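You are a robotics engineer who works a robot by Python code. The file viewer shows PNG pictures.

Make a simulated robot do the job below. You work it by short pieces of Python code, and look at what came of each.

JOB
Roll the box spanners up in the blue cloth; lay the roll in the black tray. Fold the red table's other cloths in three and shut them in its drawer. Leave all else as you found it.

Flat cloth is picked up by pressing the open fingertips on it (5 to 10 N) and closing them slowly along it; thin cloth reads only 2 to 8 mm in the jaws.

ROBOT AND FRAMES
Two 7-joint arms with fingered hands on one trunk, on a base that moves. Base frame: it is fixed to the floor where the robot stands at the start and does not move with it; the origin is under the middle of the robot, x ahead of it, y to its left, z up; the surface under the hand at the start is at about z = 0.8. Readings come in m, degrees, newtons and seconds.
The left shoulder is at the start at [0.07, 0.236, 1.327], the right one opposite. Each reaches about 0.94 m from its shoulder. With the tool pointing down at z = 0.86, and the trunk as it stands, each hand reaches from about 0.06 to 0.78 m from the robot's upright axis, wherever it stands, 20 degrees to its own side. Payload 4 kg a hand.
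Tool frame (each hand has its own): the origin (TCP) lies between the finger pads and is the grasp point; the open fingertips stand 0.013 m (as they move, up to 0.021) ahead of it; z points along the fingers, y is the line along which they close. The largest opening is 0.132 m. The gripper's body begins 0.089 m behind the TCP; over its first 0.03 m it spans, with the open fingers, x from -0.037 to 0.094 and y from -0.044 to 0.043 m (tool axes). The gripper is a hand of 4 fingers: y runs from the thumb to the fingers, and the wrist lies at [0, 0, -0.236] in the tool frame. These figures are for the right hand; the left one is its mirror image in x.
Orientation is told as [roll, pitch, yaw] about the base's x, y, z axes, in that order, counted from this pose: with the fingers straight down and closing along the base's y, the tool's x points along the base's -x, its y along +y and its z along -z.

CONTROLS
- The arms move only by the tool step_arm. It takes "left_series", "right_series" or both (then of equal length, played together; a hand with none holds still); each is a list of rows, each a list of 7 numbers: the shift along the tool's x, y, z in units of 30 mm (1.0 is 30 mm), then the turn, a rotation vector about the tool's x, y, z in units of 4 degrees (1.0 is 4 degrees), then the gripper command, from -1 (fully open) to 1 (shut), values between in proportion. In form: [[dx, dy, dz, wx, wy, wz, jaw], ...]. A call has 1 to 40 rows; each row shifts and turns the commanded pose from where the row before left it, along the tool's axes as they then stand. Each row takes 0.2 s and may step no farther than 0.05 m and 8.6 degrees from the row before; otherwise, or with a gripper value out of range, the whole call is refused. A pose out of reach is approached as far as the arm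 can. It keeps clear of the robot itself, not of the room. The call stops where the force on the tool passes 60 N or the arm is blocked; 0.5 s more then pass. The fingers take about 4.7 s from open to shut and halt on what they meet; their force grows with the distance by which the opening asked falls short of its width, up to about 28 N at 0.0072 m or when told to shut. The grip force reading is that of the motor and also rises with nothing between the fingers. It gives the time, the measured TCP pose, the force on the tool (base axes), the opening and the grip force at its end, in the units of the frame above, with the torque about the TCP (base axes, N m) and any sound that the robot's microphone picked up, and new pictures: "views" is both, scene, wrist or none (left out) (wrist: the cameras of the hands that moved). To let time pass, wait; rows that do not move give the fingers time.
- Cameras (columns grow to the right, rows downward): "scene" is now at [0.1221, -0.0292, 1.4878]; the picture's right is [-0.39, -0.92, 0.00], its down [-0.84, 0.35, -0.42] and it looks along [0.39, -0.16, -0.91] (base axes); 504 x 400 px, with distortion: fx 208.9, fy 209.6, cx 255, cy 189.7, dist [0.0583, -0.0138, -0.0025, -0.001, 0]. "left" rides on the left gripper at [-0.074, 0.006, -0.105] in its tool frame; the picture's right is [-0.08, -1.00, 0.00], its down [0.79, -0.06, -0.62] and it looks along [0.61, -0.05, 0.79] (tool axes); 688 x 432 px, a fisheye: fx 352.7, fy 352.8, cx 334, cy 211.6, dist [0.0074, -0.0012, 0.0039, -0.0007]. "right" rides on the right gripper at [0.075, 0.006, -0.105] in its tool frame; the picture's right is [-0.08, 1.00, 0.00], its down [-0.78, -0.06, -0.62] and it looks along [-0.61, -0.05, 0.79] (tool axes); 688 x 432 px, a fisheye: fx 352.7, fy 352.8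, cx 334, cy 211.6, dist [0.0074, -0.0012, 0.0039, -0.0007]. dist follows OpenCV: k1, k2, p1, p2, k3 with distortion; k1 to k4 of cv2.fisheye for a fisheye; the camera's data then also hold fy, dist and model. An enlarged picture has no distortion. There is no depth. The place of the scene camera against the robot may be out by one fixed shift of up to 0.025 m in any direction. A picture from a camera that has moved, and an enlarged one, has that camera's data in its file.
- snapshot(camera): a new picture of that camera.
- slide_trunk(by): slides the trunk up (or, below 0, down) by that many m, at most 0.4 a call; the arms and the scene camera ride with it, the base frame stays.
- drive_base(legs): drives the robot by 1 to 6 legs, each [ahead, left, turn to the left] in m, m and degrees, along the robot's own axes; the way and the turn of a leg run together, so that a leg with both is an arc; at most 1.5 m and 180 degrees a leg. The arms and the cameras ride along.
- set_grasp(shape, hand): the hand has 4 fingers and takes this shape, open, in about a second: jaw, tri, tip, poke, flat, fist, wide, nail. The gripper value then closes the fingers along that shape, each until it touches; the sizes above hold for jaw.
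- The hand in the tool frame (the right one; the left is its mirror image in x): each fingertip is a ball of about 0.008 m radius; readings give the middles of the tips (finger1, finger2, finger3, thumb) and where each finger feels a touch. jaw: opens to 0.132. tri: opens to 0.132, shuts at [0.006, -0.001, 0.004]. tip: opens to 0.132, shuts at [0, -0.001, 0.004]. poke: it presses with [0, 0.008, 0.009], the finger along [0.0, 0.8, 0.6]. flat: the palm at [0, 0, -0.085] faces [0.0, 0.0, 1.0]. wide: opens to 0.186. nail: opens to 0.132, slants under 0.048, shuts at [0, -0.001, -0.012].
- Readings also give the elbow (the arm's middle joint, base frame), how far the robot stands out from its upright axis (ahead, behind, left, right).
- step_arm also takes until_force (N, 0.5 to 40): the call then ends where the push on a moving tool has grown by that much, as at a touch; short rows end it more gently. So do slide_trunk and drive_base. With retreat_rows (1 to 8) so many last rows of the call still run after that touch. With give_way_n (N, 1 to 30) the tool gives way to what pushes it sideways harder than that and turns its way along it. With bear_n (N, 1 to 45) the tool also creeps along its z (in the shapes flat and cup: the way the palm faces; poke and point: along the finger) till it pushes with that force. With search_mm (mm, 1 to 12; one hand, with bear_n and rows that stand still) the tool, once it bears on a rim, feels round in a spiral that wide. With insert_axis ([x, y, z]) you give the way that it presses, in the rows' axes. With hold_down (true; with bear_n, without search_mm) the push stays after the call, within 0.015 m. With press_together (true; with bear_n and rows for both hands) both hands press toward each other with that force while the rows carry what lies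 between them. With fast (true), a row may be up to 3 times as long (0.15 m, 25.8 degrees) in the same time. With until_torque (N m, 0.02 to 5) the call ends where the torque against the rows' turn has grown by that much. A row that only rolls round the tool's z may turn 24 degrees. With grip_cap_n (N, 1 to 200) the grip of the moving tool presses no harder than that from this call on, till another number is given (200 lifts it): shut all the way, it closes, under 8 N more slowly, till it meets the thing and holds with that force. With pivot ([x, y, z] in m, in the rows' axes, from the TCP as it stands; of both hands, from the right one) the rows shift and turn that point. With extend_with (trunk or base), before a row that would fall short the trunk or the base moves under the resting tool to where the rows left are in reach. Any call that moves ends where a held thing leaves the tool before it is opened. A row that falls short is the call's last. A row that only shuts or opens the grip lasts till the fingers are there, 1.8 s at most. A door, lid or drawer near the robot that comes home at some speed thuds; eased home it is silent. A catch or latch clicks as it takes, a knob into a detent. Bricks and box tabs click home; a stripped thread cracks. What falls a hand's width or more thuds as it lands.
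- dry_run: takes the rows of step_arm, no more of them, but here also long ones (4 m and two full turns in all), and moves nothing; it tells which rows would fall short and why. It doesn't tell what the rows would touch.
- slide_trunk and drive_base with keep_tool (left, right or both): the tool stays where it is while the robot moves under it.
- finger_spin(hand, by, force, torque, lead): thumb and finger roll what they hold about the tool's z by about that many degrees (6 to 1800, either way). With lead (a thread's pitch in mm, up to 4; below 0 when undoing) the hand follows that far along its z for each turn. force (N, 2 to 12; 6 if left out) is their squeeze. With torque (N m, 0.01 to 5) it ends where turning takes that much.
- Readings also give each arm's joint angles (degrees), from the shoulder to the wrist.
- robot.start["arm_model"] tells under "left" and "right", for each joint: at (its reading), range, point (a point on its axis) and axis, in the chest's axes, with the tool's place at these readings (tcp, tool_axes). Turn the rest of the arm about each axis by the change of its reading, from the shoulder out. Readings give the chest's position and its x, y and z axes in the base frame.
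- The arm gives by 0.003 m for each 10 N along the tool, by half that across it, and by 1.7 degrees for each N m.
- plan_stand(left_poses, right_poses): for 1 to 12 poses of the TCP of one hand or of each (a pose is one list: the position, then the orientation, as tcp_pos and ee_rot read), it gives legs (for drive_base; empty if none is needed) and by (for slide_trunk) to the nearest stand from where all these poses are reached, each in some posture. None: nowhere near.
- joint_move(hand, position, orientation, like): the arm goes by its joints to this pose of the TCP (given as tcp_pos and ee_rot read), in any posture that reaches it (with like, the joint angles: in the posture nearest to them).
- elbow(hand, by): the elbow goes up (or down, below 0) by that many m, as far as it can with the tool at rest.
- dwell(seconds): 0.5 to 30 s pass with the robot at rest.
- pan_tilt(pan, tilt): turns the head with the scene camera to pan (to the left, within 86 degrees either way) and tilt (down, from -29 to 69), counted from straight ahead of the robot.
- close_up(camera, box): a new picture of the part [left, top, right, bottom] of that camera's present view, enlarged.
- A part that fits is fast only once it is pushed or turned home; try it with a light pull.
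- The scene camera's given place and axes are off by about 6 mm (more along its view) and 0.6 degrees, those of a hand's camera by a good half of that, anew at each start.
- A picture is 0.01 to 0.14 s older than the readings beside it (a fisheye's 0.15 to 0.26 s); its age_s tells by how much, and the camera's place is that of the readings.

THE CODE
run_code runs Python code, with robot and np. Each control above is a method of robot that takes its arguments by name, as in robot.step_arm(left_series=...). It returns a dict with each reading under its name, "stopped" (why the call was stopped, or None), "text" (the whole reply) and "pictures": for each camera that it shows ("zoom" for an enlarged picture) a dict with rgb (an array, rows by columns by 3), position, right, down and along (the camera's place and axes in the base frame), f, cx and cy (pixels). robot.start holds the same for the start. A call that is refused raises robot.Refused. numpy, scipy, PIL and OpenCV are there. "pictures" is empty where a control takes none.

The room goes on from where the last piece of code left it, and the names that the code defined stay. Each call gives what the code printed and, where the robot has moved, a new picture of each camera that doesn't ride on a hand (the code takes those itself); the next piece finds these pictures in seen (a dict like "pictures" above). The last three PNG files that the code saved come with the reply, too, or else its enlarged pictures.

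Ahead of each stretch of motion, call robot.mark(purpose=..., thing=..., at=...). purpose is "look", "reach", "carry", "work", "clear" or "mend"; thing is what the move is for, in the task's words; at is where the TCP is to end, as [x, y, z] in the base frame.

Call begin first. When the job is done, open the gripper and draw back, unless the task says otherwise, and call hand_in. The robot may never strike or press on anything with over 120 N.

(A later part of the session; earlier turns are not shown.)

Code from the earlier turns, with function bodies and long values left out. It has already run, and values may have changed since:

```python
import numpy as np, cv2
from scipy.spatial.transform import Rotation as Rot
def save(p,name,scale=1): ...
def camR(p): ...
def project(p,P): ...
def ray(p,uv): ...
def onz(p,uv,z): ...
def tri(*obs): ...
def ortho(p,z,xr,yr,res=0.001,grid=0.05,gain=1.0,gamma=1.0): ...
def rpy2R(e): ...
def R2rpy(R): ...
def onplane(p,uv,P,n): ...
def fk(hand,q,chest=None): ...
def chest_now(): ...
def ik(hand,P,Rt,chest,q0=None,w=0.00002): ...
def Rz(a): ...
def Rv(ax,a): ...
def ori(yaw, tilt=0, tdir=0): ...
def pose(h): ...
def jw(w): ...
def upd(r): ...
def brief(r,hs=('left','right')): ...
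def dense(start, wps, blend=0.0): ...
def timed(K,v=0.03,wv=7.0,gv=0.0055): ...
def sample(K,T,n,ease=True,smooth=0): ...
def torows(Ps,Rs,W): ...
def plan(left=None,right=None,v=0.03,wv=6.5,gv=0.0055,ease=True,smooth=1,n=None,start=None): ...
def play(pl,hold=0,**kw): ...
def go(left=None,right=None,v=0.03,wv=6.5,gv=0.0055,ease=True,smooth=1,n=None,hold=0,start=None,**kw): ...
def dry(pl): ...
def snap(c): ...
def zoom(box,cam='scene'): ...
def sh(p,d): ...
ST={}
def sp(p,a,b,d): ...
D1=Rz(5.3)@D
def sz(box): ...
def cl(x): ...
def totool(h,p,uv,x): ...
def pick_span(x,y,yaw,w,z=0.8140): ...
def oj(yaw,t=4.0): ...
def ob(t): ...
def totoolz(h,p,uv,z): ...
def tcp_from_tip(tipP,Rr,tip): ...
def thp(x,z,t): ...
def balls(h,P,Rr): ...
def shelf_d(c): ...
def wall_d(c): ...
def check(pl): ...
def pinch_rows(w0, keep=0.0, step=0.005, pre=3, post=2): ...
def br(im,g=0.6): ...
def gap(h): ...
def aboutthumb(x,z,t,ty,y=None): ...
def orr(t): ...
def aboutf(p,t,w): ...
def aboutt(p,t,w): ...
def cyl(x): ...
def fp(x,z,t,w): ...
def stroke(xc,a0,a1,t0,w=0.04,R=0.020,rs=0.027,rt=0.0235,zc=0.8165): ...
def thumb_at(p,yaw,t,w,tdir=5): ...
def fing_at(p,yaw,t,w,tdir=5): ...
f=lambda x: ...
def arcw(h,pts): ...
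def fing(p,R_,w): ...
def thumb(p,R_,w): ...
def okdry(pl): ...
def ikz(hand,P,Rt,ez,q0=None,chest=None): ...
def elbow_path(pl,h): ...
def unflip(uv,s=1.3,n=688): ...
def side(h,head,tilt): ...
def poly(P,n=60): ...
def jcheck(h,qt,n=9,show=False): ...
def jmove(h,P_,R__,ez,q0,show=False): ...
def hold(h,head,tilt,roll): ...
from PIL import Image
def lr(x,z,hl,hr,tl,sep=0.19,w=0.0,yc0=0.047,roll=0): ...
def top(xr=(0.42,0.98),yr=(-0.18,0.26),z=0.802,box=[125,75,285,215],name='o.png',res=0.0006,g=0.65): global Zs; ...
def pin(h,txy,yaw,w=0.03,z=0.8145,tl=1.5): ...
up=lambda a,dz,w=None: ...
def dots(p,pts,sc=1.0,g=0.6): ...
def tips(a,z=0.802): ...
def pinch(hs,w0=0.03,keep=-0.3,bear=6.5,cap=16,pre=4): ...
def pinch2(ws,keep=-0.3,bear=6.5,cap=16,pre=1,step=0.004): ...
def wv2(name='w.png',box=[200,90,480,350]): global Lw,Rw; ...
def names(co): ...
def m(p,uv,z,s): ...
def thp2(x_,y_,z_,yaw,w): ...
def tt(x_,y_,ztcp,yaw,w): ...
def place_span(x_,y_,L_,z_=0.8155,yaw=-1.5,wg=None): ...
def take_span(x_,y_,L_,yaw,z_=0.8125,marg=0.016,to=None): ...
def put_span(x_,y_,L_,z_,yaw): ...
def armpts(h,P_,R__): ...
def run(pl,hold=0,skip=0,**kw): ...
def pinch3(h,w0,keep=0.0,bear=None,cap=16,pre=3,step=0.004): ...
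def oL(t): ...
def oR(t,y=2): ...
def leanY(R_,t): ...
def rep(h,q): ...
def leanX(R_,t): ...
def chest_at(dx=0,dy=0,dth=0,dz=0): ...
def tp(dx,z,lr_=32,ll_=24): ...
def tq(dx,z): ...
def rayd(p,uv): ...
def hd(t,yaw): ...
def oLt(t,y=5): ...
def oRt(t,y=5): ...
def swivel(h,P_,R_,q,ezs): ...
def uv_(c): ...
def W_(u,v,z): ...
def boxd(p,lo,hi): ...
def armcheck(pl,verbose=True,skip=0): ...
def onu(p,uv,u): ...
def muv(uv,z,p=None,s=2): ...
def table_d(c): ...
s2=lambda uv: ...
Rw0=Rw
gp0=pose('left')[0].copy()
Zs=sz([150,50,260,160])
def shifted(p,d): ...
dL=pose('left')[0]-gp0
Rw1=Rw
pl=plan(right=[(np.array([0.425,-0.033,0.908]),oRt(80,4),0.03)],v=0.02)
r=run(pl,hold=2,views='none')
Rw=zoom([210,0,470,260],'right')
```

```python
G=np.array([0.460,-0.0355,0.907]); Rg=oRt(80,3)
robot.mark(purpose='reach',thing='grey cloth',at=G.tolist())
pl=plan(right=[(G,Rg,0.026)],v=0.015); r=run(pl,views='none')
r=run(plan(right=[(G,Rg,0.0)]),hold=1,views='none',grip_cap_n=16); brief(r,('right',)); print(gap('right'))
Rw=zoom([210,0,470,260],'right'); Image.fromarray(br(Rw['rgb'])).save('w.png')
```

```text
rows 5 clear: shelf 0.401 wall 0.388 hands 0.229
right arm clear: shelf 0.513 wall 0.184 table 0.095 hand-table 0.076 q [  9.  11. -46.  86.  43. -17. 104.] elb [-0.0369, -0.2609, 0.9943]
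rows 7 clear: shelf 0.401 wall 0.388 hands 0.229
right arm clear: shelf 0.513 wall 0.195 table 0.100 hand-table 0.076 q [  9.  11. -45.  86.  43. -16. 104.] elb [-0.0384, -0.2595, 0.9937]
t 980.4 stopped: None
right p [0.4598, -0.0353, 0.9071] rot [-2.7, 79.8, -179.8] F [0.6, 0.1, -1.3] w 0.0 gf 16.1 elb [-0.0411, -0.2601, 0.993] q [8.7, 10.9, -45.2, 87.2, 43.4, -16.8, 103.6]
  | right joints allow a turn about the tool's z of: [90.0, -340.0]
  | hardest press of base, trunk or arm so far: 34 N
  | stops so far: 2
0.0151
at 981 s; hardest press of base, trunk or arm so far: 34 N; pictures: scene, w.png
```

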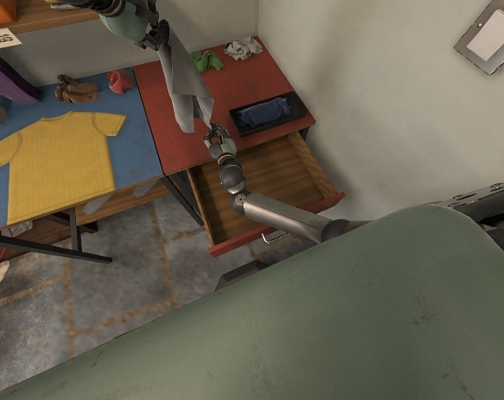

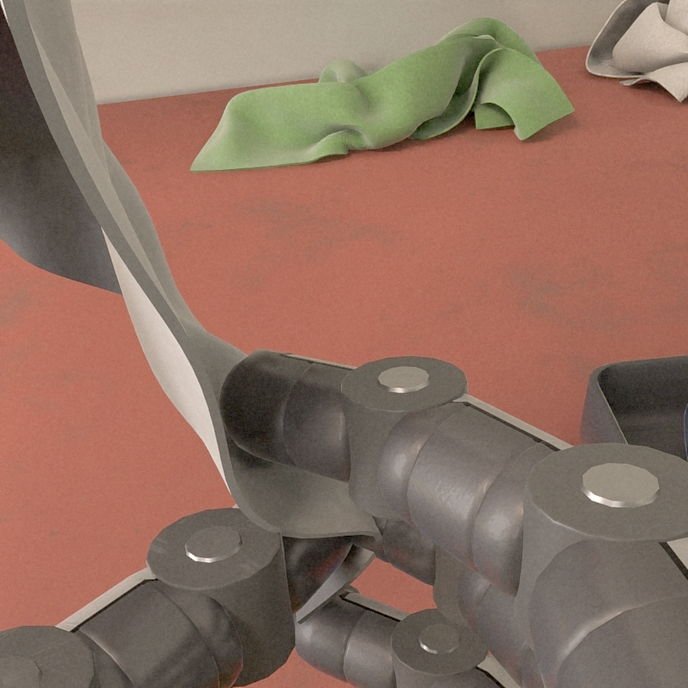

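```python
robot.mark(purpose='work',thing='grey cloth',at=[0.47,-0.07,1.22])
pl=plan(left=[(np.array([0.47,0.12,1.14]),ori(25,52,-20),0.0),(np.array([0.46,0.11,1.0]),ori(-5,58,-20),0.0)],
        right=[(np.array([0.475,-0.10,1.04]),oRt(78,8),0.0),(np.array([0.47,-0.07,1.21]),oRt(78,8),0.0)],v=0.028)
r=run(pl,hold=0,views='none'); brief(r); print(gap('left'),gap('right'))
p,R_=pose('left')
r=run(plan(left=[(p,R_,0.035)]),hold=2,views='none'); brief(r)
a=snap('left'); b=snap('right')
Image.fromarray(np.vstack([br(a['rgb']),br(b['rgb'])])).save('w.png')
```

```text
rows 14 clear: shelf 0.321 wall 0.316 hands 0.143
left arm clear: shelf 0.424 wall 0.513 table 0.269 hand-table 0.186 q [  89.   35. -119.  104.   -6.  -39. -147.] elb [0.1206, 0.4486, 1.3087]
right arm clear: shelf 0.490 wall 0.107 table 0.101 hand-table 0.077 q [ 27.  22. -37. 123.  37. -65.  94.] elb [0.0648, -0.3159, 1.0492]
t 984.9 stopped: None
left p [0.4593, 0.1112, 1.0008] rot [-22.5, -55.0, 7.0] F [-2.0, -1.6, -1.3] w 0.0 gf 15.9 elb [0.116, 0.453, 1.3049] q [87.9, 35.7, -117.5, 104.9, -7.1, -40.3, -148.3]
right p [0.4701, -0.0689, 1.21] rot [0.2, 78.0, -171.4] F [0.6, 0.1, -1.3] w 0.0 gf 16.1 elb [0.063, -0.316, 1.0479] q [27.1, 21.4, -37.2, 124.1, 36.9, -65.3, 93.7]
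  | left joints allow a turn about the tool's z of: [40.0, -360.0]
  | right joints allow a turn about the tool's z of: [70.0, -360.0]
  | hardest press of base, trunk or arm so far: 34 N
  | stops so far: 2
0.0173 0.0151
rows 9 clear: shelf 0.340 wall 0.554 hands 0.189
left arm clear: shelf 0.433 wall 0.597 table 0.270 hand-table 0.187 q [  88.   35. -117.  104.   -7.  -40. -148.] elb [0.1181, 0.4521, 1.3036]
t 989.2 stopped: None
left p [0.4591, 0.1108, 1.0006] rot [-22.5, -55.0, 7.0] F [-2.0, -1.5, -1.3] w 0.0338 gf 0.1 elb [0.1159, 0.452, 1.3048] q [87.8, 35.7, -117.5, 104.9, -7.1, -40.3, -148.3]
right p [0.47, -0.0689, 1.21] rot [0.2, 78.1, -171.4] F [0.9, 0.2, -1.2] w 0.0 gf 15.7 elb [0.063, -0.316, 1.0479] q [27.1, 21.4, -37.2, 124.1, 36.9, -65.3, 93.7]
  | left_mean force: [-1.93, -1.5, -1.42]
  | right_mean force: [0.61, 0.3, -1.33]
  | left joints allow a turn about the tool's z of: [40.0, -360.0]
  | hardest press of base, trunk or arm so far: 34 N
  | stops so far: 2
at 989 s; hardest press of base, trunk or arm so far: 34 N; pictures: scene, w.png
```

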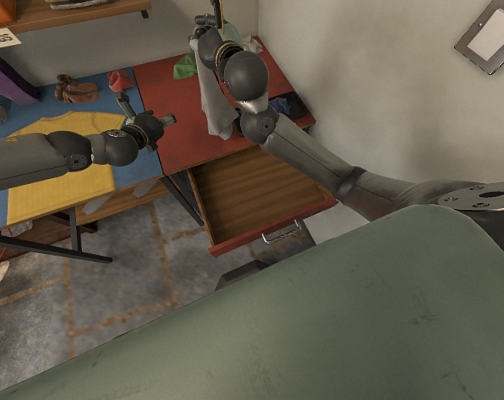

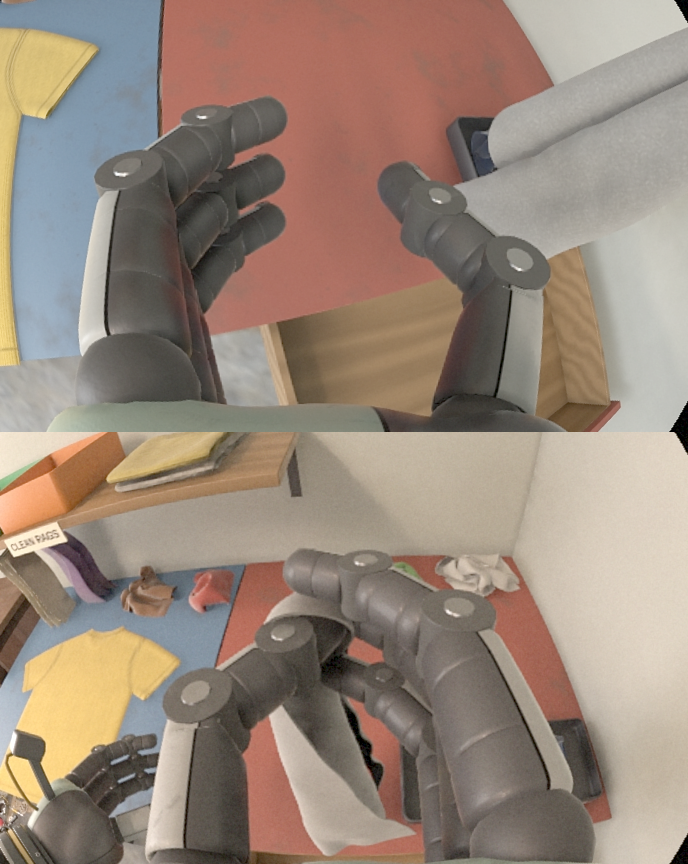

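```python
Rw=zoom([210,172,470,432],'right'); Image.fromarray(br(Rw['rgb'])).save('w.png')
Zs=sz([170,45,280,155]); Image.fromarray(br(Zs['rgb'])).resize((1008,792)).save('z.png')
Lw=zoom([400,20,688,308],'left'); Image.fromarray(br(Lw['rgb'])).save('w2.png')
```

```text
at 992 s; hardest press of base, trunk or arm so far: 34 N; pictures: w.png, z.png, w2.png
```

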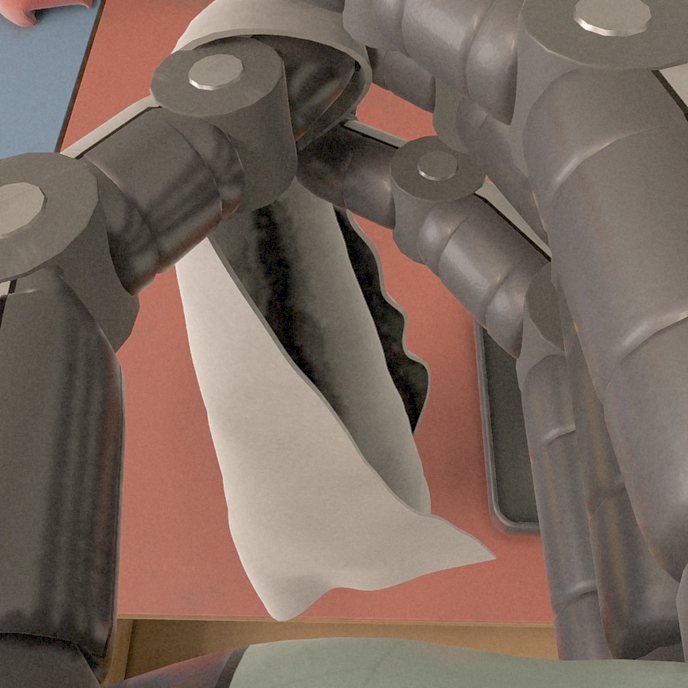

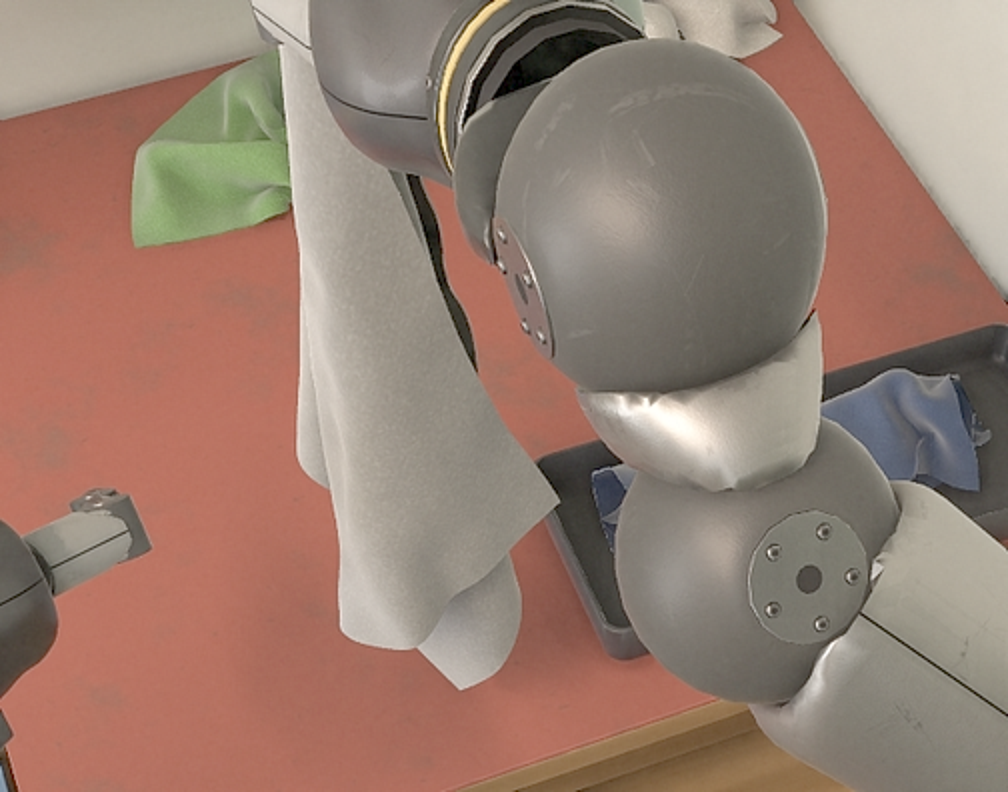

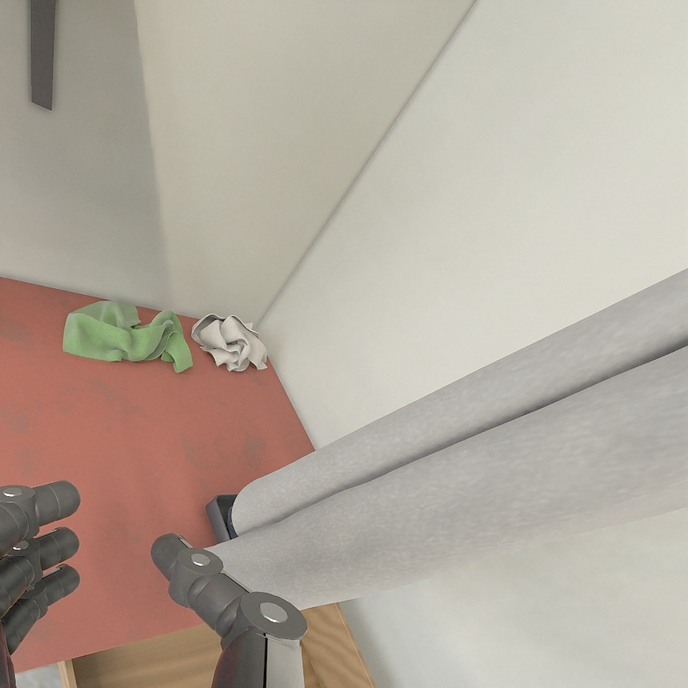

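```python
print('corner',tri((Rw,(494,558)),(Zs,s2((560,501)))))
print('low edge dip',tri((Rw,(330,588)),(Zs,s2((420,648)))))
print('fold',tri((Rw,(280,619)),(Zs,s2((350,638)))))
def epi(p1,uv1,p2,pts2):
    # best match of ray uv1 on a polyline in picture 2
    best=None
    for A,B in zip(pts2[:-1],pts2[1:]):
        for s in np.linspace(0,1,21):
            uv=np.array(A)+(np.array(B)-np.array(A))*s; P_,e=tri((p1,uv1),(p2,uv))
            if best is None or e[0]<best[1]: best=(P_,e[0],uv)
    return f(best[0]),round(best[1],4),np.round(best[2])
low=[s2(q_) for q_ in [(560,501),(510,550),(450,600),(420,648),(385,648),(342,632)]]
for uv in [(440,574),(390,590),(330,588),(280,619)]: print(uv,epi(Rw,uv,Zs,low))
edge=[s2(q_) for q_ in [(560,501),(520,445),(478,372),(440,280),(395,180)]]
for uv in [(440,519),(390,490),(340,425),(290,360)]: print(uv,epi(Rw,uv,Zs,edge))
```

```text
corner (array([ 0.4434, -0.1098,  0.9626]), [0.009840590088383682, 0.009840590088383705])
low edge dip (array([ 0.4359, -0.0377,  0.8951]), [0.015011009202664086, 0.015011009202664063])
fold (array([ 0.4194, -0.0148,  0.9295]), [0.021670254395242013, 0.021670254395241978])
(440, 574) ([0.4336, -0.0987, 0.9727], 0.0004, array([280., 250.]))
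(390, 590) ([0.4273, -0.0811, 0.9652], 0.0, array([264., 266.]))
(330, 588) ([0.4276, -0.057, 0.9463], 0.0, array([240., 288.]))
(280, 619) ([0.415, -0.0389, 0.9467], 0.0, array([224., 302.]))
(440, 519) ([0.4545, -0.0989, 0.959], 0.0001, array([276., 245.]))
(390, 490) ([0.4499, -0.0798, 1.0166], 0.0001, array([248., 202.]))
(340, 425) ([0.451, -0.0663, 1.0788], 0.0001, array([220., 140.]))
(290, 360) ([0.4524, -0.0568, 1.1209], 0.0004, array([198.,  90.]))
at 992 s; hardest press of base, trunk or arm so far: 34 N; pictures: none, as the robot has not moved
```

```python
Rw_=Rw; Zs_=Zs
Rw=zoom([210,172,470,432],'right'); Zs=sz([170,45,280,155])
Image.fromarray(br(Rw['rgb'])).save('w.png'); Image.fromarray(br(Zs['rgb'])).resize((1008,792)).save('z.png')
print(Rw.get('age_s'),Zs.get('age_s'),D1)
```

```text
0.213 0.101 [ 0.0153 -0.0026  0.    ]
at 995 s; hardest press of base, trunk or arm so far: 34 N; pictures: w.png, z.png
```

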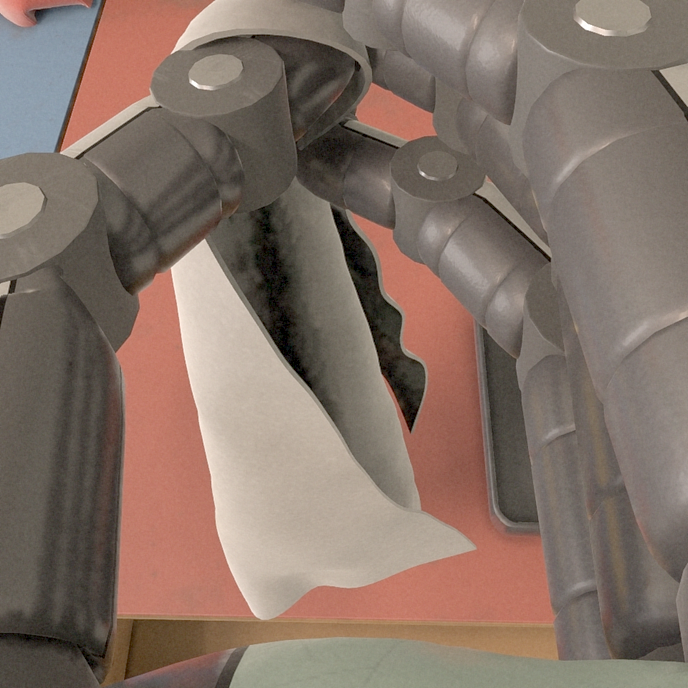

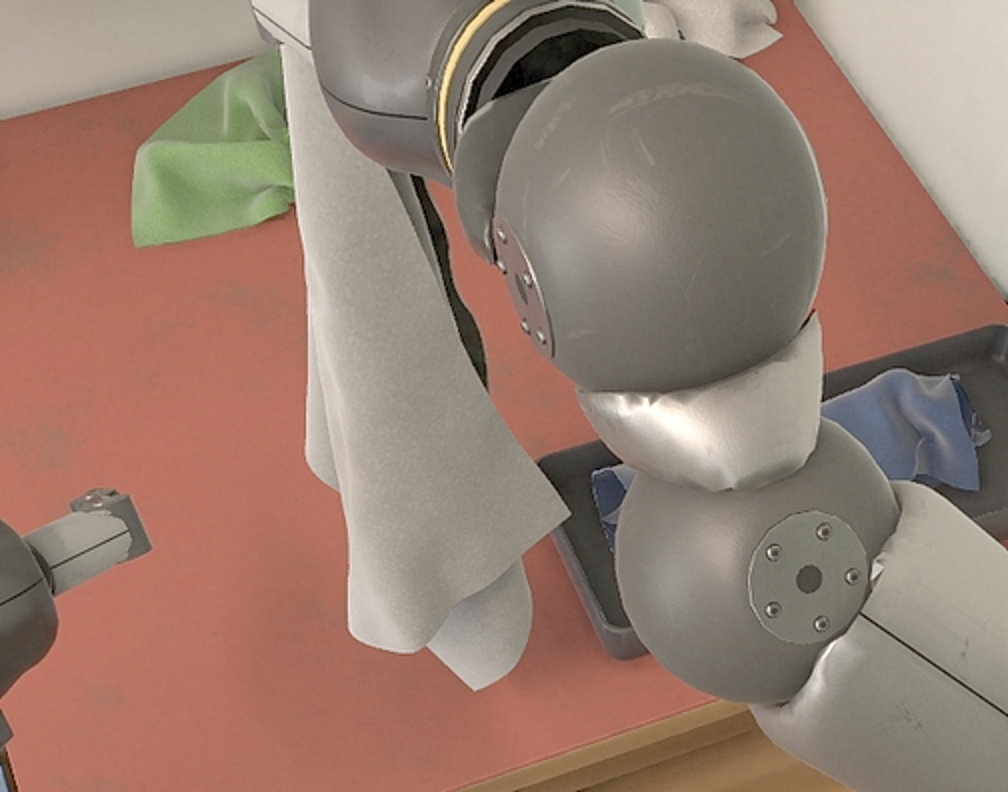

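```python
def segd(a,b,c,d,n=9):
    S=np.linspace(0,1,n); A=a+(b-a)*S[:,None]; B=c+(d-c)*S[:,None]
    return float(np.min(np.linalg.norm(A[:,None]-B[None],axis=2)))
def simq(pl):
    out={}
    for h in ('left','right'):
        q=np.array(ST[h+'_joint angles'],float); L=[]
        if h in pl:
            for P_,R__ in zip(pl[h][0],pl[h][1]):
                q,e,ea,el=ik(h,P_,R__,chest_now(),q,w=0.00005); L.append((q,P_,R__,e))
        else: L=[(q,*pose(h),0)]
        out[h]=L
    return out
def armarm(pl):
    S=simq(pl); n=max(len(v) for v in S.values()); md=9
    for i in range(n):
        Bs=[]
        for h in ('left','right'):
            q,P_,R__,e=S[h][min(i,len(S[h])-1)]; pts=fk(h,q,chest_now())[2]
            Bs.append(balls(h,P_,R__)+[(pts[3],0.06),(pts[4],0.06),(pts[5],0.052)]+[(pts[3]+(pts[4]-pts[3])*s,0.05) for s in (0.25,0.5,0.75)])
        md=min(md,min(np.linalg.norm(c-d)-r_-s_ for c,r_ in Bs[0] for d,s_ in Bs[1]))
    return round(float(md),3),{h:(np.round(S[h][-1][0]),round(max(x[3] for x in S[h]),4)) for h in S}
def Rz(t): return Rot.from_euler('z',t,degrees=True).as_matrix()
off=np.array([0.44,-0.108,0.96])-pose('right')[0]
for hr,hl,y in [(-22,20,0.03),(-25,25,0.08),(-30,25,0.05),(-20,35,0.12),(-35,20,0.0)]:
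    H=np.array([0.44,y,1.25]); C=H+Rz(hr-8)@off; RL_=oLt(85,hl)
    pre=C+np.array([0,0,0.0])-RL_[:,2]*0.08
    pl=plan(left=[(np.array([0.33,0.13,0.99]),oLt(72,0),0.06),(pre,RL_,0.07)],right=[(H,oRt(78,hr),0.0)])
    print(hr,hl,y,f(C),armarm(pl),okdry(pl))
```

```text
left hand would fall short: row 5, 6, 10 (row 5: joint 3, 7 at its end (1 is at the shoulder); short by 0.016 m and 3.0 degrees; the last pose is in reach with the trunk moved by 0.1 m; with extend_with the robot looks for a place from which the rows are in reach)
right hand would fall short: row 6, 7, 8, 9 (row 6: the arm would meet the robot's body; short by 0.005 m and 1.0 degrees; the last pos
-22 20 0.03 [0.3945, 0.0111, 1.0] (-0.045, {'left': (array([  73.,   -4., -123.,   97.,   -0., -114., -145.]), np.float64(0.0123)), 'right': (array([ 29., -22., -44., 101.,  83., -23.,  46.]), np.float64(0.0138))}) False
left hand would fall short: row 5, 6, 10 (row 5: joint 3, 7 at its end (1 is at the shoulder); short by 0.019 m and 4.0 degrees; the last pose is in reach with the trunk moved by 0.1 m; with extend_with the robot looks for a place from which the rows are in reach)
right hand would fall short: row 5, 6, 7, 8, 9, 10 (row 5: the arm would meet the robot's body; short by 0.008 m and 2.0 degrees; the l
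-25 25 0.08 [0.3935, 0.0635, 1.0] (-0.04, {'left': (array([  73.,    2., -122.,  101.,   -0., -114., -144.]), np.float64(0.0178)), 'right': (array([ 32., -22., -48.,  94.,  83., -23.,  54.]), np.float64(0.0216))}) False
left hand would fall short: row 5, 6, 10, 11 (row 5: joint 3, 7 at its end (1 is at the shoulder); short by 0.019 m and 4.0 degrees; the last pose is in reach with the trunk moved by 0.1 m; with extend_with the robot looks for a place from which the rows are in reach)
right hand would fall short: row 5, 6, 7, 8, 9, 10, 11 (row 5: the arm would meet the robot's body; short by 0.009 m and 3.0 degree
-30 25 0.05 [0.3923, 0.0377, 1.0] (-0.042, {'left': (array([  72.,   -1., -121.,   97.,   -0., -114., -145.]), np.float64(0.0191)), 'right': (array([ 30., -22., -46.,  96.,  83., -18.,  52.]), np.float64(0.023))}) False
left hand would fall short: row 5, 6, 11, 12 (row 5: joint 3 at its end (1 is at the shoulder); short by 0.017 m and 3.0 degrees; the last pose is in reach with the trunk moved by -0.8 m; with extend_with the robot looks for a place from which the rows are in reach)
right hand would fall short: row 6, 7, 8, 9, 10, 11, 12 (row 6: the arm would meet the robot's body; short by 0.008 m and 1.0 degrees
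-20 35 0.12 [0.3952, 0.0996, 1.0] (-0.035, {'left': (array([  70.,    5., -117.,   98.,   -0., -114., -146.]), np.float64(0.0287)), 'right': (array([ 35., -22., -52.,  90.,  83., -28.,  57.]), np.float64(0.021))}) False
left hand would fall short: row 5, 6, 10, 11, 12, 13 (row 5: joint 3, 7 at its end (1 is at the shoulder); short by 0.014 m and 2.0 degrees; the last pose is in reach with the trunk moved by 0.1 m; with extend_with the robot looks for a place from which the rows are in reach)
right hand would fall short: row 6, 7, 8, 9, 10, 11, 12 (row 6: the arm would meet the robot's body; short by 0.006 m and 3
-35 20 0.0 [0.3914, -0.0081, 1.0] (-0.046, {'left': (array([  72.,   -7., -122.,   94.,   -0., -114., -146.]), np.float64(0.0132)), 'right': (array([ 28., -22., -41.,  99.,  83., -14.,  49.]), np.float64(0.0219))}) False
at 997 s; hardest press of base, trunk or arm so far: 34 N; pictures: scene
```

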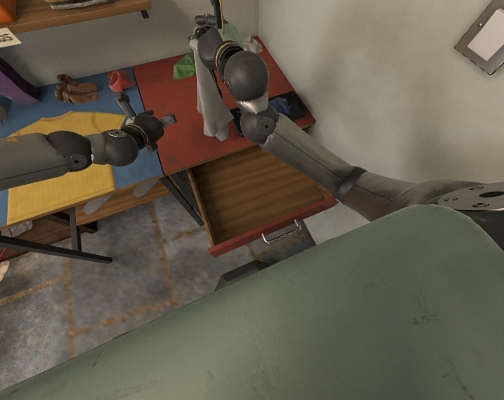

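```python
for H,t,hd_,roll in [((0.38,-0.06,1.17),40,0,-60),((0.38,-0.06,1.17),40,-8,-60),((0.40,-0.06,1.19),45,-8,-62),((0.40,-0.10,1.19),35,-10,-65)]:
    RR_=ori(hd_-180+roll,t,hd_)
    pl=plan(left=[(np.array([0.31,0.08,0.97]),oLt(55,-25),0.05)],right=[(np.array(H),RR_,0.0)])
    print(H,t,hd_,roll,armarm(pl),okdry(pl),armcheck(pl,verbose=False))
```

```text
right hand would fall short: row 13 (row 13: joint 6, 7 at its end (1 is at the shoulder); short by 0.006 m and 5.0 degrees; another posture of the arm reaches the last pose; with extend_with the robot looks for a place from which the rows are in reach)
left fingertips at the last pose, as now bent (base frame): [[0.336, 0.095, 0.986], [0.325, 0.102, 0.967], [0.312, 0.106, 0.948], [0.302, 0.054, 0
(0.38, -0.06, 1.17) 40 0 -60 (0.152, {'left': (array([  90.,   36., -134.,  125.,    9.,  -54., -171.]), np.float64(0.0)), 'right': (array([  37.,   16.,  -36.,  126.,   22., -114.,  171.]), np.float64(0.0071))}) False 0.0326339508872049
right hand would fall short: row 5, 6, 7, 8, 9, 10, 11, 12, 13, 14, 15 (row 5: the arm would meet the robot's body; short by 0.007 m and 6.0 degrees; another posture of the arm reaches the last pose; with extend_with the robot looks for a place from which the rows are in reach)
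left fingertips at the last pose, as now bent (base frame): [[0.336, 0.095, 0.986], [0.325, 0.102, 0.967], [0.312, 0.106,
(0.38, -0.06, 1.17) 40 -8 -60 (0.106, {'left': (array([  90.,   36., -134.,  125.,    9.,  -54., -171.]), np.float64(0.0)), 'right': (array([ 14., -22., -27., 127.,  83., -50.,  80.]), np.float64(0.04))}) False 0.01892807194005454
right hand would fall short: row 5, 6, 7, 8, 9, 10, 11, 12, 13, 14 (row 5: the arm would meet the robot's body; short by 0.005 m and 5.0 degrees; another posture of the arm reaches the last pose; with extend_with the robot looks for a place from which the rows are in reach)
left fingertips at the last pose, as now bent (base frame): [[0.336, 0.095, 0.986], [0.325, 0.102, 0.967], [0.312, 0.106, 0.9
(0.4, -0.06, 1.19) 45 -8 -62 (0.106, {'left': (array([  90.,   36., -134.,  125.,    9.,  -54., -171.]), np.float64(0.0)), 'right': (array([ 18., -22., -26., 124.,  83., -50.,  82.]), np.float64(0.0354))}) False 0.1316424623670416
right hand would fall short: row 12, 13, 14, 15 (row 12: joint 6, 7 at its end (1 is at the shoulder); short by 0.004 m and 3.0 degrees; another posture of the arm reaches the last pose; with extend_with the robot looks for a place from which the rows are in reach)
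left fingertips at the last pose, as now bent (base frame): [[0.336, 0.095, 0.986], [0.325, 0.101, 0.967], [0.313, 0.106, 0.948], [0.3
(0.4, -0.1, 1.19) 35 -10 -65 (0.157, {'left': (array([  90.,   36., -134.,  125.,    9.,  -54., -171.]), np.float64(0.0)), 'right': (array([  39.,   19.,  -33.,  123.,   31., -114.,  171.]), np.float64(0.0205))}) False 0.019012297608777
at 997 s; hardest press of base, trunk or arm so far: 34 N; pictures: scene
```

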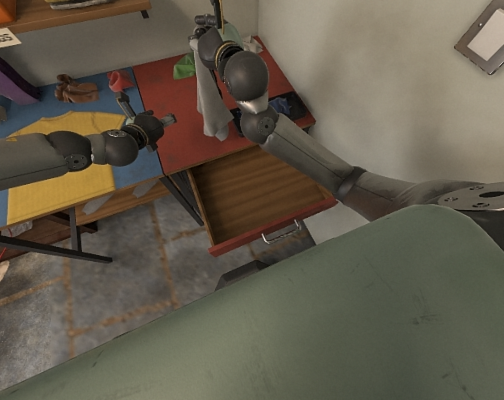

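```python
def oj(h,e,phi):
    h,e,phi=np.radians([h,e,phi]); hz=np.array([np.cos(h),np.sin(h),0]); z=hz*np.cos(e)+np.array([0,0,np.sin(e)])
    cv=hz*np.sin(e)-np.array([0,0,np.cos(e)]); ch=np.array([-np.sin(h),np.cos(h),0]); y=cv*np.cos(phi)+ch*np.sin(phi)
    return np.c_[np.cross(y,z),y,z]
for H,h_,e_,ph in [((0.50,0.04,1.29),-15,25,20),((0.50,0.04,1.29),-15,35,15),((0.50,0.0,1.33),-20,40,15),((0.53,0.0,1.33),-10,35,15)]:
    C=np.array(H)+off; RL_=oj(h_,e_,ph)
    pl=plan(left=[(C+np.array([-0.05,0.03,-0.06]),RL_,0.06),(C+np.array([0,0.02,0.01]),RL_,0.06)],right=[(np.array(H),oRt(78,8),0.0)])
    print(H,h_,e_,ph,armarm(pl),okdry(pl),round(armcheck(pl,verbose=False),3),round(float(RL_[:,1]@np.array([0.95,0.31,0])),2))
```

```text
(0.5, 0.04, 1.29) -15 25 20 (0.189, {'left': (array([  49.,    8., -109.,   60.,   78.,  -14., -145.]), np.float64(0.0)), 'right': (array([ 55.,  11., -57., 107.,  60., -76.,  87.]), np.float64(0.0))}) True 0.031 0.52
(0.5, 0.04, 1.29) -15 35 15 (0.189, {'left': (array([  38.,   -2.,  -87.,   40.,   76.,   14., -136.]), np.float64(0.0002)), 'right': (array([ 55.,  11., -57., 107.,  60., -76.,  87.]), np.float64(0.0))}) True 0.001 0.61
(0.5, 0.0, 1.33) -20 40 15 (0.189, {'left': (array([  39.,   -7.,  -84.,   37.,   75.,   21., -135.]), np.float64(0.0002)), 'right': (array([ 54.,  15., -48., 112.,  47., -81.,  92.]), np.float64(0.0))}) True 0.016 0.65
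(0.53, 0.0, 1.33) -10 35 15 (0.189, {'left': (array([  41.,  -12.,  -83.,   32.,   74.,   12., -141.]), np.float64(0.0003)), 'right': (array([ 51.,   9., -40., 107.,  37., -76.,  92.]), np.float64(0.0))}) True 0.027 0.61
at 997 s; hardest press of base, trunk or arm so far: 34 N; pictures: scene
```

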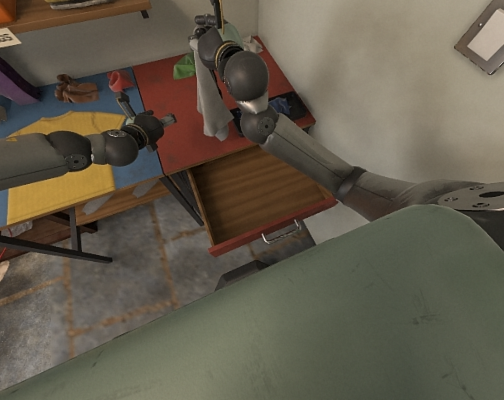

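```python
H=np.array([0.48,0.0,1.35]); C=H+off; RLj=oj(-12,36,12)
pre=C+np.array([-0.055,0.015,-0.075])
pl=plan(left=[(np.array([0.41,0.10,1.0]),oj(-18,-5,50),0.05),(pre,RLj,0.06)],right=[(H,oRt(80,5),0.0)],v=0.022,wv=6)
print(armarm(pl))
robot.mark(purpose='reach',thing='grey cloth',at=pre.tolist())
r=run(pl,hold=8,views='none'); brief(r); print(gap('right'))
a=snap('left'); b=snap('right')
Image.fromarray(np.vstack([br(a['rgb']),br(b['rgb'])])).save('w.png')
```

```text
(0.189, {'left': (array([  29.,   -6.,  -88.,   42.,   83.,   17., -142.]), np.float64(0.0)), 'right': (array([ 71.,  22., -70., 113.,  67., -89.,  95.]), np.float64(0.0))})
rows 18 clear: shelf 0.340 wall 0.341 hands 0.189
left arm clear: shelf 0.433 wall 0.439 table 0.016 hand-table 0.102 q [  29.   -7.  -88.   42.   83.   17. -142.] elb [0.0116, 0.1913, 1.0328]
right arm clear: shelf 0.500 wall 0.095 table 0.216 hand-table 0.380 q [ 71.  23. -70. 113.  65. -89.  96.] elb [0.2083, -0.2987, 1.2323]
t 1003.0 stopped: None
left p [0.3948, -0.0252, 1.0242] rot [-126.6, -10.0, 85.1] F [-2.4, -3.7, -0.8] w 0.0587 gf 0.1 elb [-0.0009, 0.197, 1.026] q [26.4, -5.3, -81.1, 46.7, 78.4, 23.3, -146.8]
right p [0.4796, 0.001, 1.3498] rot [-0.6, 79.8, -175.9] F [0.9, 0.0, -1.5] w 0.0 gf 15.8 elb [0.211, -0.3019, 1.2491] q [74.1, 23.1, -73.2, 113.4, 67.3, -90.6, 97.5]
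  | left_mean force: [-2.39, -3.75, -0.91]
  | right_mean force: [0.81, 0.0, -1.51]
  | left joints allow a turn about the tool's z of: [30.0, -140.0]
  | right joints allow a turn about the tool's z of: [90.0, -360.0]
  | hardest press of base, trunk or arm so far: 34 N
  | stops so far: 2
0.0151
at 1003 s; hardest press of base, trunk or arm so far: 34 N; pictures: scene, w.png
```

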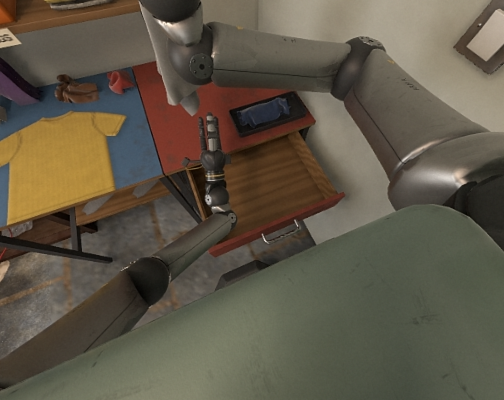

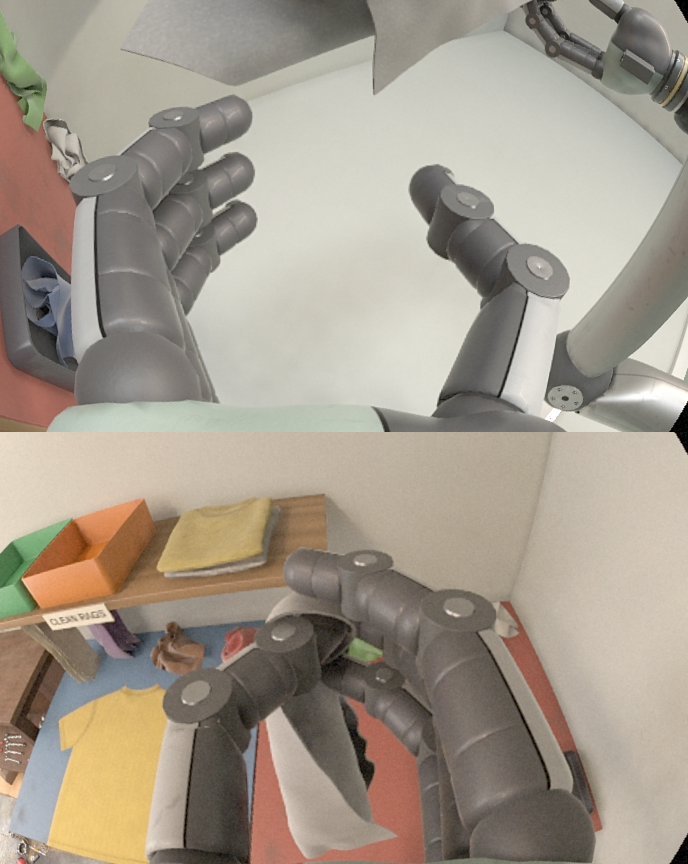

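```python
print(tri((a,(375,94)),(b,(397,403))), tri((a,(121,49)),(b,(350,415))))
upd(robot.dwell(seconds=4))
ims=[]
import time
for k in range(2):
    Lw=zoom([250,0,450,200],'left'); Rw=zoom([250,232,450,432],'right'); ims.append((Lw,Rw)); time.sleep(0.25)
Image.fromarray(np.vstack([np.hstack([br(x['rgb']),br(y['rgb'])]) for x,y in ims])).save('w.png')
```

```text
(array([ 0.4563, -0.0399,  1.102 ]), [0.002597219092878711, 0.002597219092878623]) (array([0.4643, 0.0169, 0.976 ]), [0.010386354110329232, 0.010386354110329227])
at 1007 s; hardest press of base, trunk or arm so far: 34 N; pictures: scene, w.png
```

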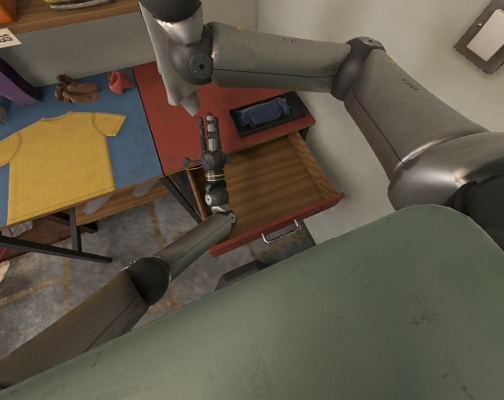

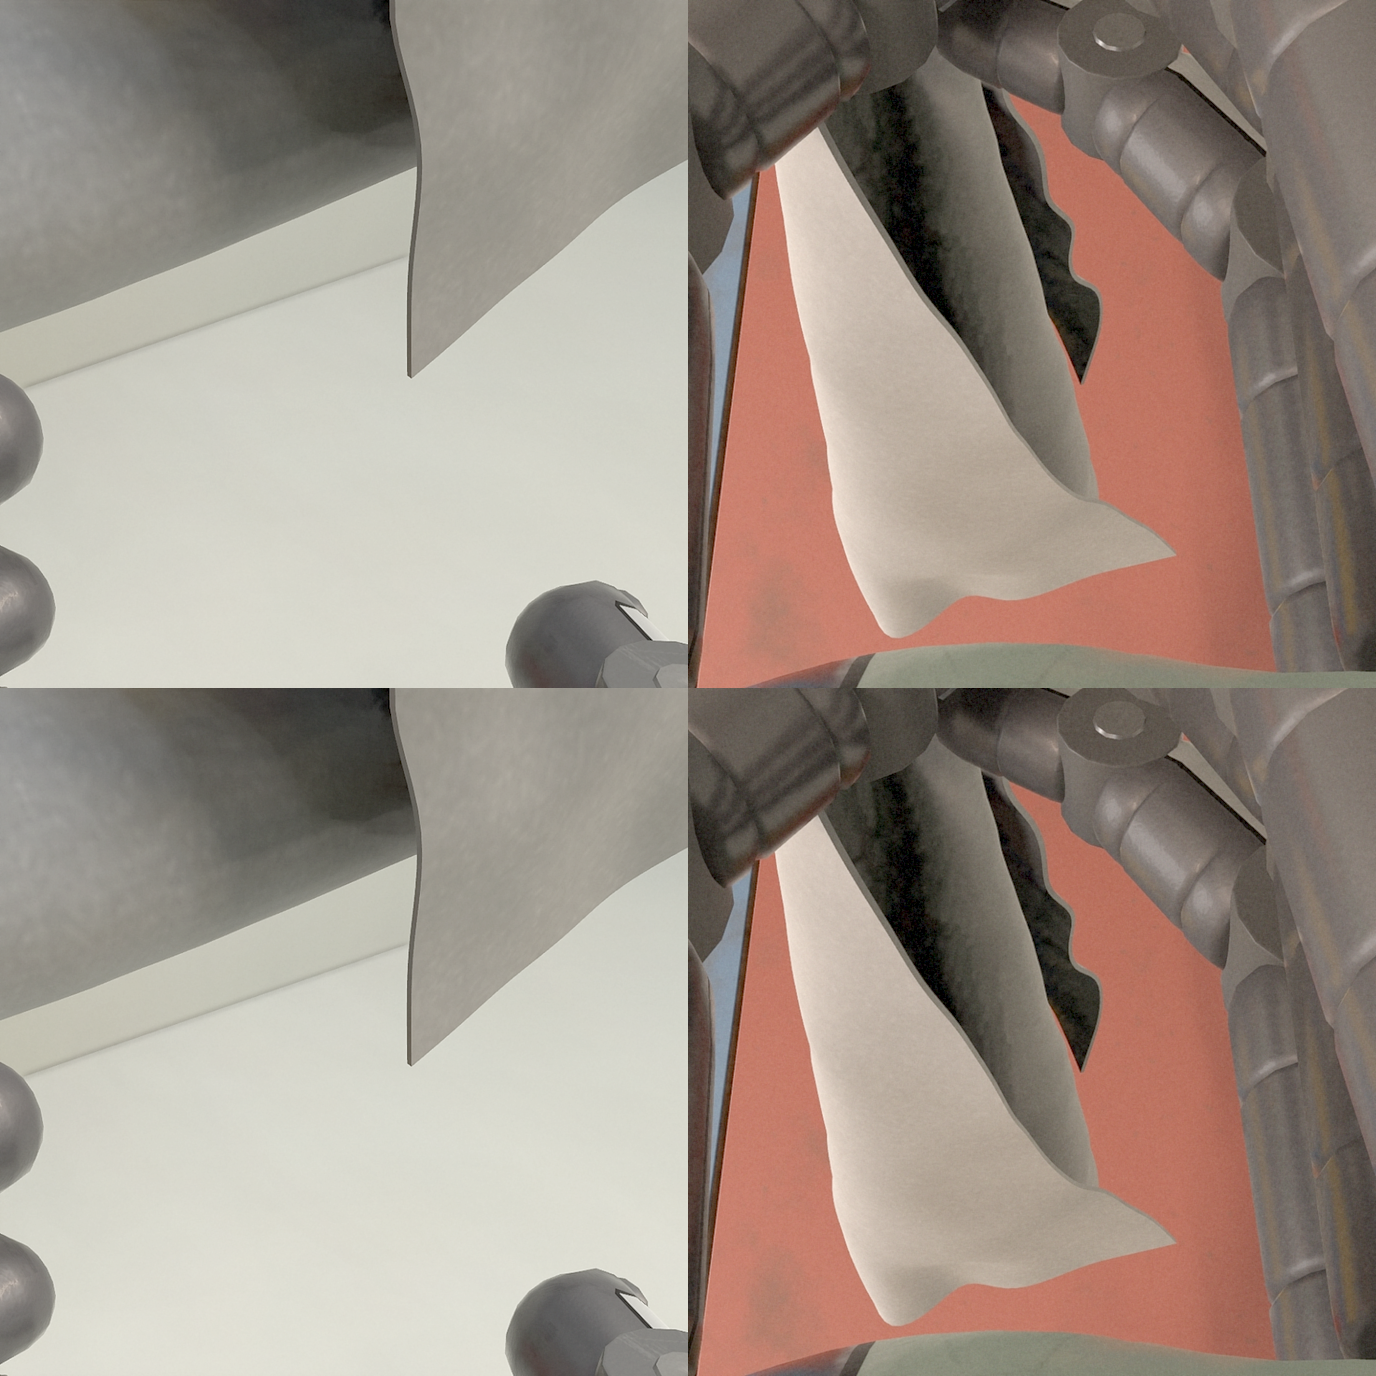

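```python
Cn,e=tri((Lw,(411,377)),(Rw,(1176-688,555))); print(Cn,e)
lowR=[(1176-688,555),(1100-688,572),(1020-688,599),(965-688,597),(900-688,637)]
edgR=[(1176-688,555),(1130-688,515),(1085-688,498),(1040-688,455),(960-688,345)]
for uv in [(413,250),(419,150),(395,20)]: print('low',epi(Lw,uv,Rw,lowR))
for uv in [(510,290),(610,208),(686,161)]: print('edge',epi(Lw,uv,Rw,edgR))
a=snap('left'); print('lobe', epi(a,(300,60),Rw,[(1098-688,495),(1070-688,380),(1010-688,200)]), epi(a,(230,84),Rw,[(1110-688,560),(1098-688,495),(1070-688,380),(1010-688,200)]))
p,R_=pose('left'); print('in tool',R_.T@(Cn-p))
```

```text
[ 0.4544 -0.0405  1.1007] [0.002591656539739475, 0.002591656539739547]
low ([0.4446, -0.0062, 1.0877], 0.0001, array([364., 588.]))
low ([0.4416, 0.0102, 1.0844], 0.0001, array([310., 598.]))
low ([0.4386, 0.0282, 1.0755], 0.0001, array([254., 611.]))
edge ([0.4567, -0.0288, 1.127], 0.0001, array([444., 517.]))
edge ([0.4548, -0.018, 1.1509], 0.0, array([406., 501.]))
edge ([0.4533, -0.0129, 1.1705], 0.0001, array([386., 487.]))
lobe ([0.4884, -0.0173, 1.07], 0.0002, array([399., 449.])) ([0.4919, -0.0195, 1.0269], 0.0, array([404., 472.]))
in tool [-0.0033 -0.0257  0.0948]
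at 1007 s; hardest press of base, trunk or arm so far: 34 N; pictures: none, as the robot has not moved
```

```python
def onray(p,uv,P_):
    c=np.array(p['position']); d=onz(p,uv,c[2]+0.01)-c
    d=d/np.linalg.norm(d)
    if d@(P_-c)<0: d=-d
    return c+d*((P_-c)@d)
Cl=onray(Lw,(411,377),Cn); print(Cl)
G=Cl+0.022*np.array([-0.14,0.9,0.4])-0.004*RLj[:,2]
pl=plan(left=[(G+np.array([-0.004,0,-0.052]),RLj,0.052),(G,RLj,0.05)],v=0.014)
r=run(pl,hold=2,views='none'); brief(r,('left',))
Lw=zoom([190,30,490,330],'left'); Rw=zoom([250,232,450,432],'right'); Image.fromarray(np.hstack([br(Lw['rgb']),br(Rw['rgb'])])).save('w.png')
```

```text
[ 0.456  -0.0384  1.1008]
rows 11 clear: shelf 0.356 wall 0.419 hands 0.202
left arm clear: shelf 0.466 wall 0.435 table 0.021 hand-table 0.102 q [  36.    1.  -82.   60.   71.   12. -153.] elb [0.0465, 0.2366, 1.0516]
t 1010.1 stopped: None
left p [0.4506, -0.0175, 1.108] rot [-126.4, -9.4, 85.0] F [-2.7, -3.7, -1.0] w 0.0504 gf 0.1 elb [0.04, 0.2391, 1.0479] q [34.5, 1.0, -79.3, 62.4, 69.2, 13.9, -155.3]
  | left_mean force: [-2.63, -3.78, -0.91]
  | right_mean force: [0.91, 0.05, -1.57]
  | left joints allow a turn about the tool's z of: [20.0, -160.0]
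  | hardest press of base, trunk or arm so far: 34 N
  | stops so far: 2
at 1010 s; hardest press of base, trunk or arm so far: 34 N; pictures: scene, w.png
```

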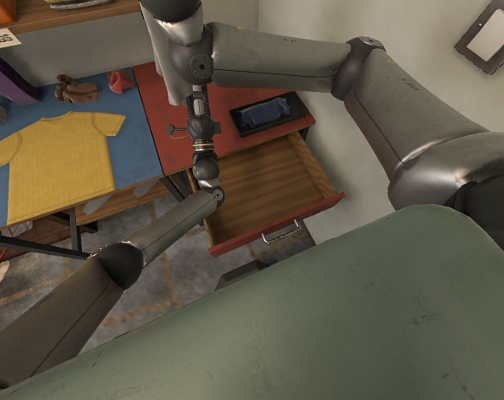

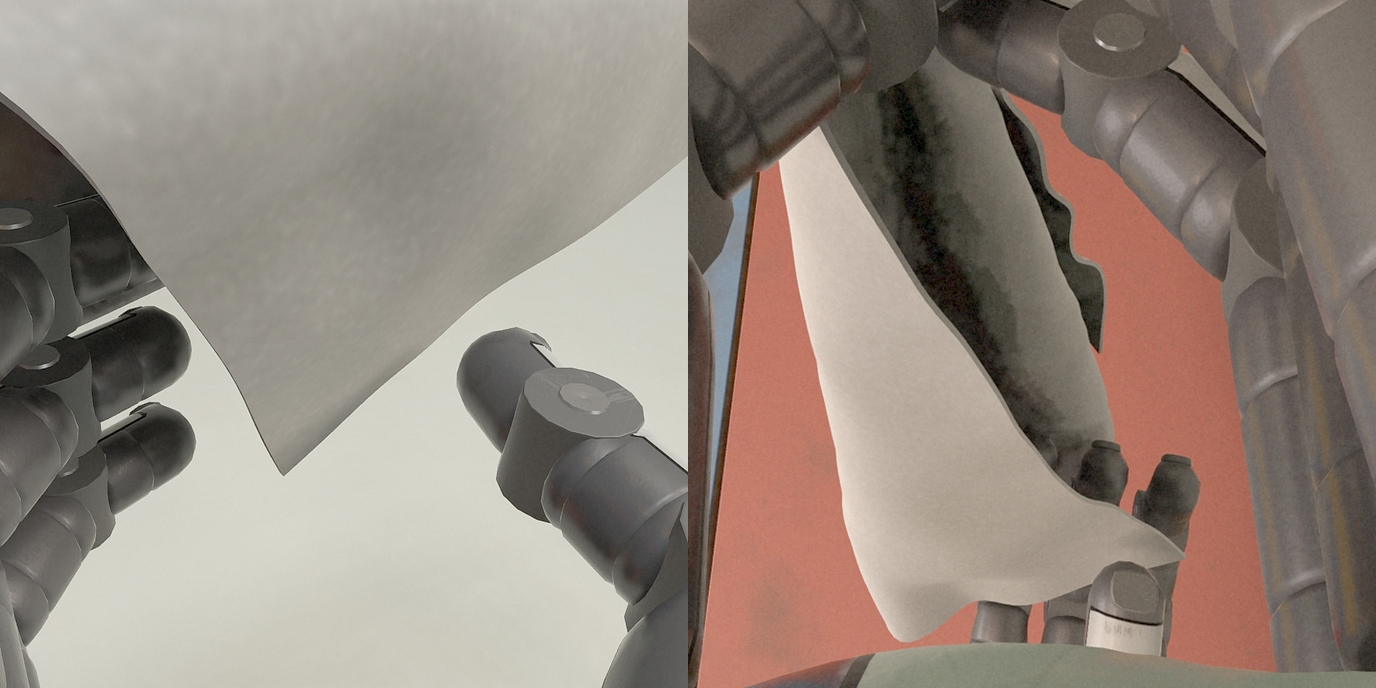

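```python
p,R_=pose('left')
r=run(plan(left=[(p+np.array([0,0.002,0.001]),R_,0.0)]),hold=2,views='none',grip_cap_n=16); brief(r,('left',)); print(gap('left'))
Lw=zoom([190,30,490,330],'left'); Rw=zoom([250,232,450,432],'right'); Image.fromarray(np.hstack([br(Lw['rgb']),br(Rw['rgb'])])).save('w.png')
```

```text
rows 12 clear: shelf 0.354 wall 0.421 hands 0.200
left arm clear: shelf 0.465 wall 0.446 table 0.116 hand-table 0.179 q [  35.    1.  -79.   62.   69.   14. -155.] elb [0.0418, 0.2394, 1.0479]
t 1015.1 stopped: None
left p [0.4501, -0.0158, 1.1088] rot [-126.4, -9.4, 85.0] F [-2.6, -3.6, -1.0] w 0.0018 gf 16.4 elb [0.04, 0.2419, 1.0481] q [34.5, 1.4, -79.3, 62.9, 69.3, 13.7, -155.4]
  | left_mean force: [-2.58, -3.6, -0.99]
  | right_mean force: [0.92, 0.06, -1.62]
  | left joints allow a turn about the tool's z of: [20.0, -170.0]
  | hardest press of base, trunk or arm so far: 34 N
  | stops so far: 2
0.0159
at 1015 s; hardest press of base, trunk or arm so far: 34 N; pictures: scene, w.png
```

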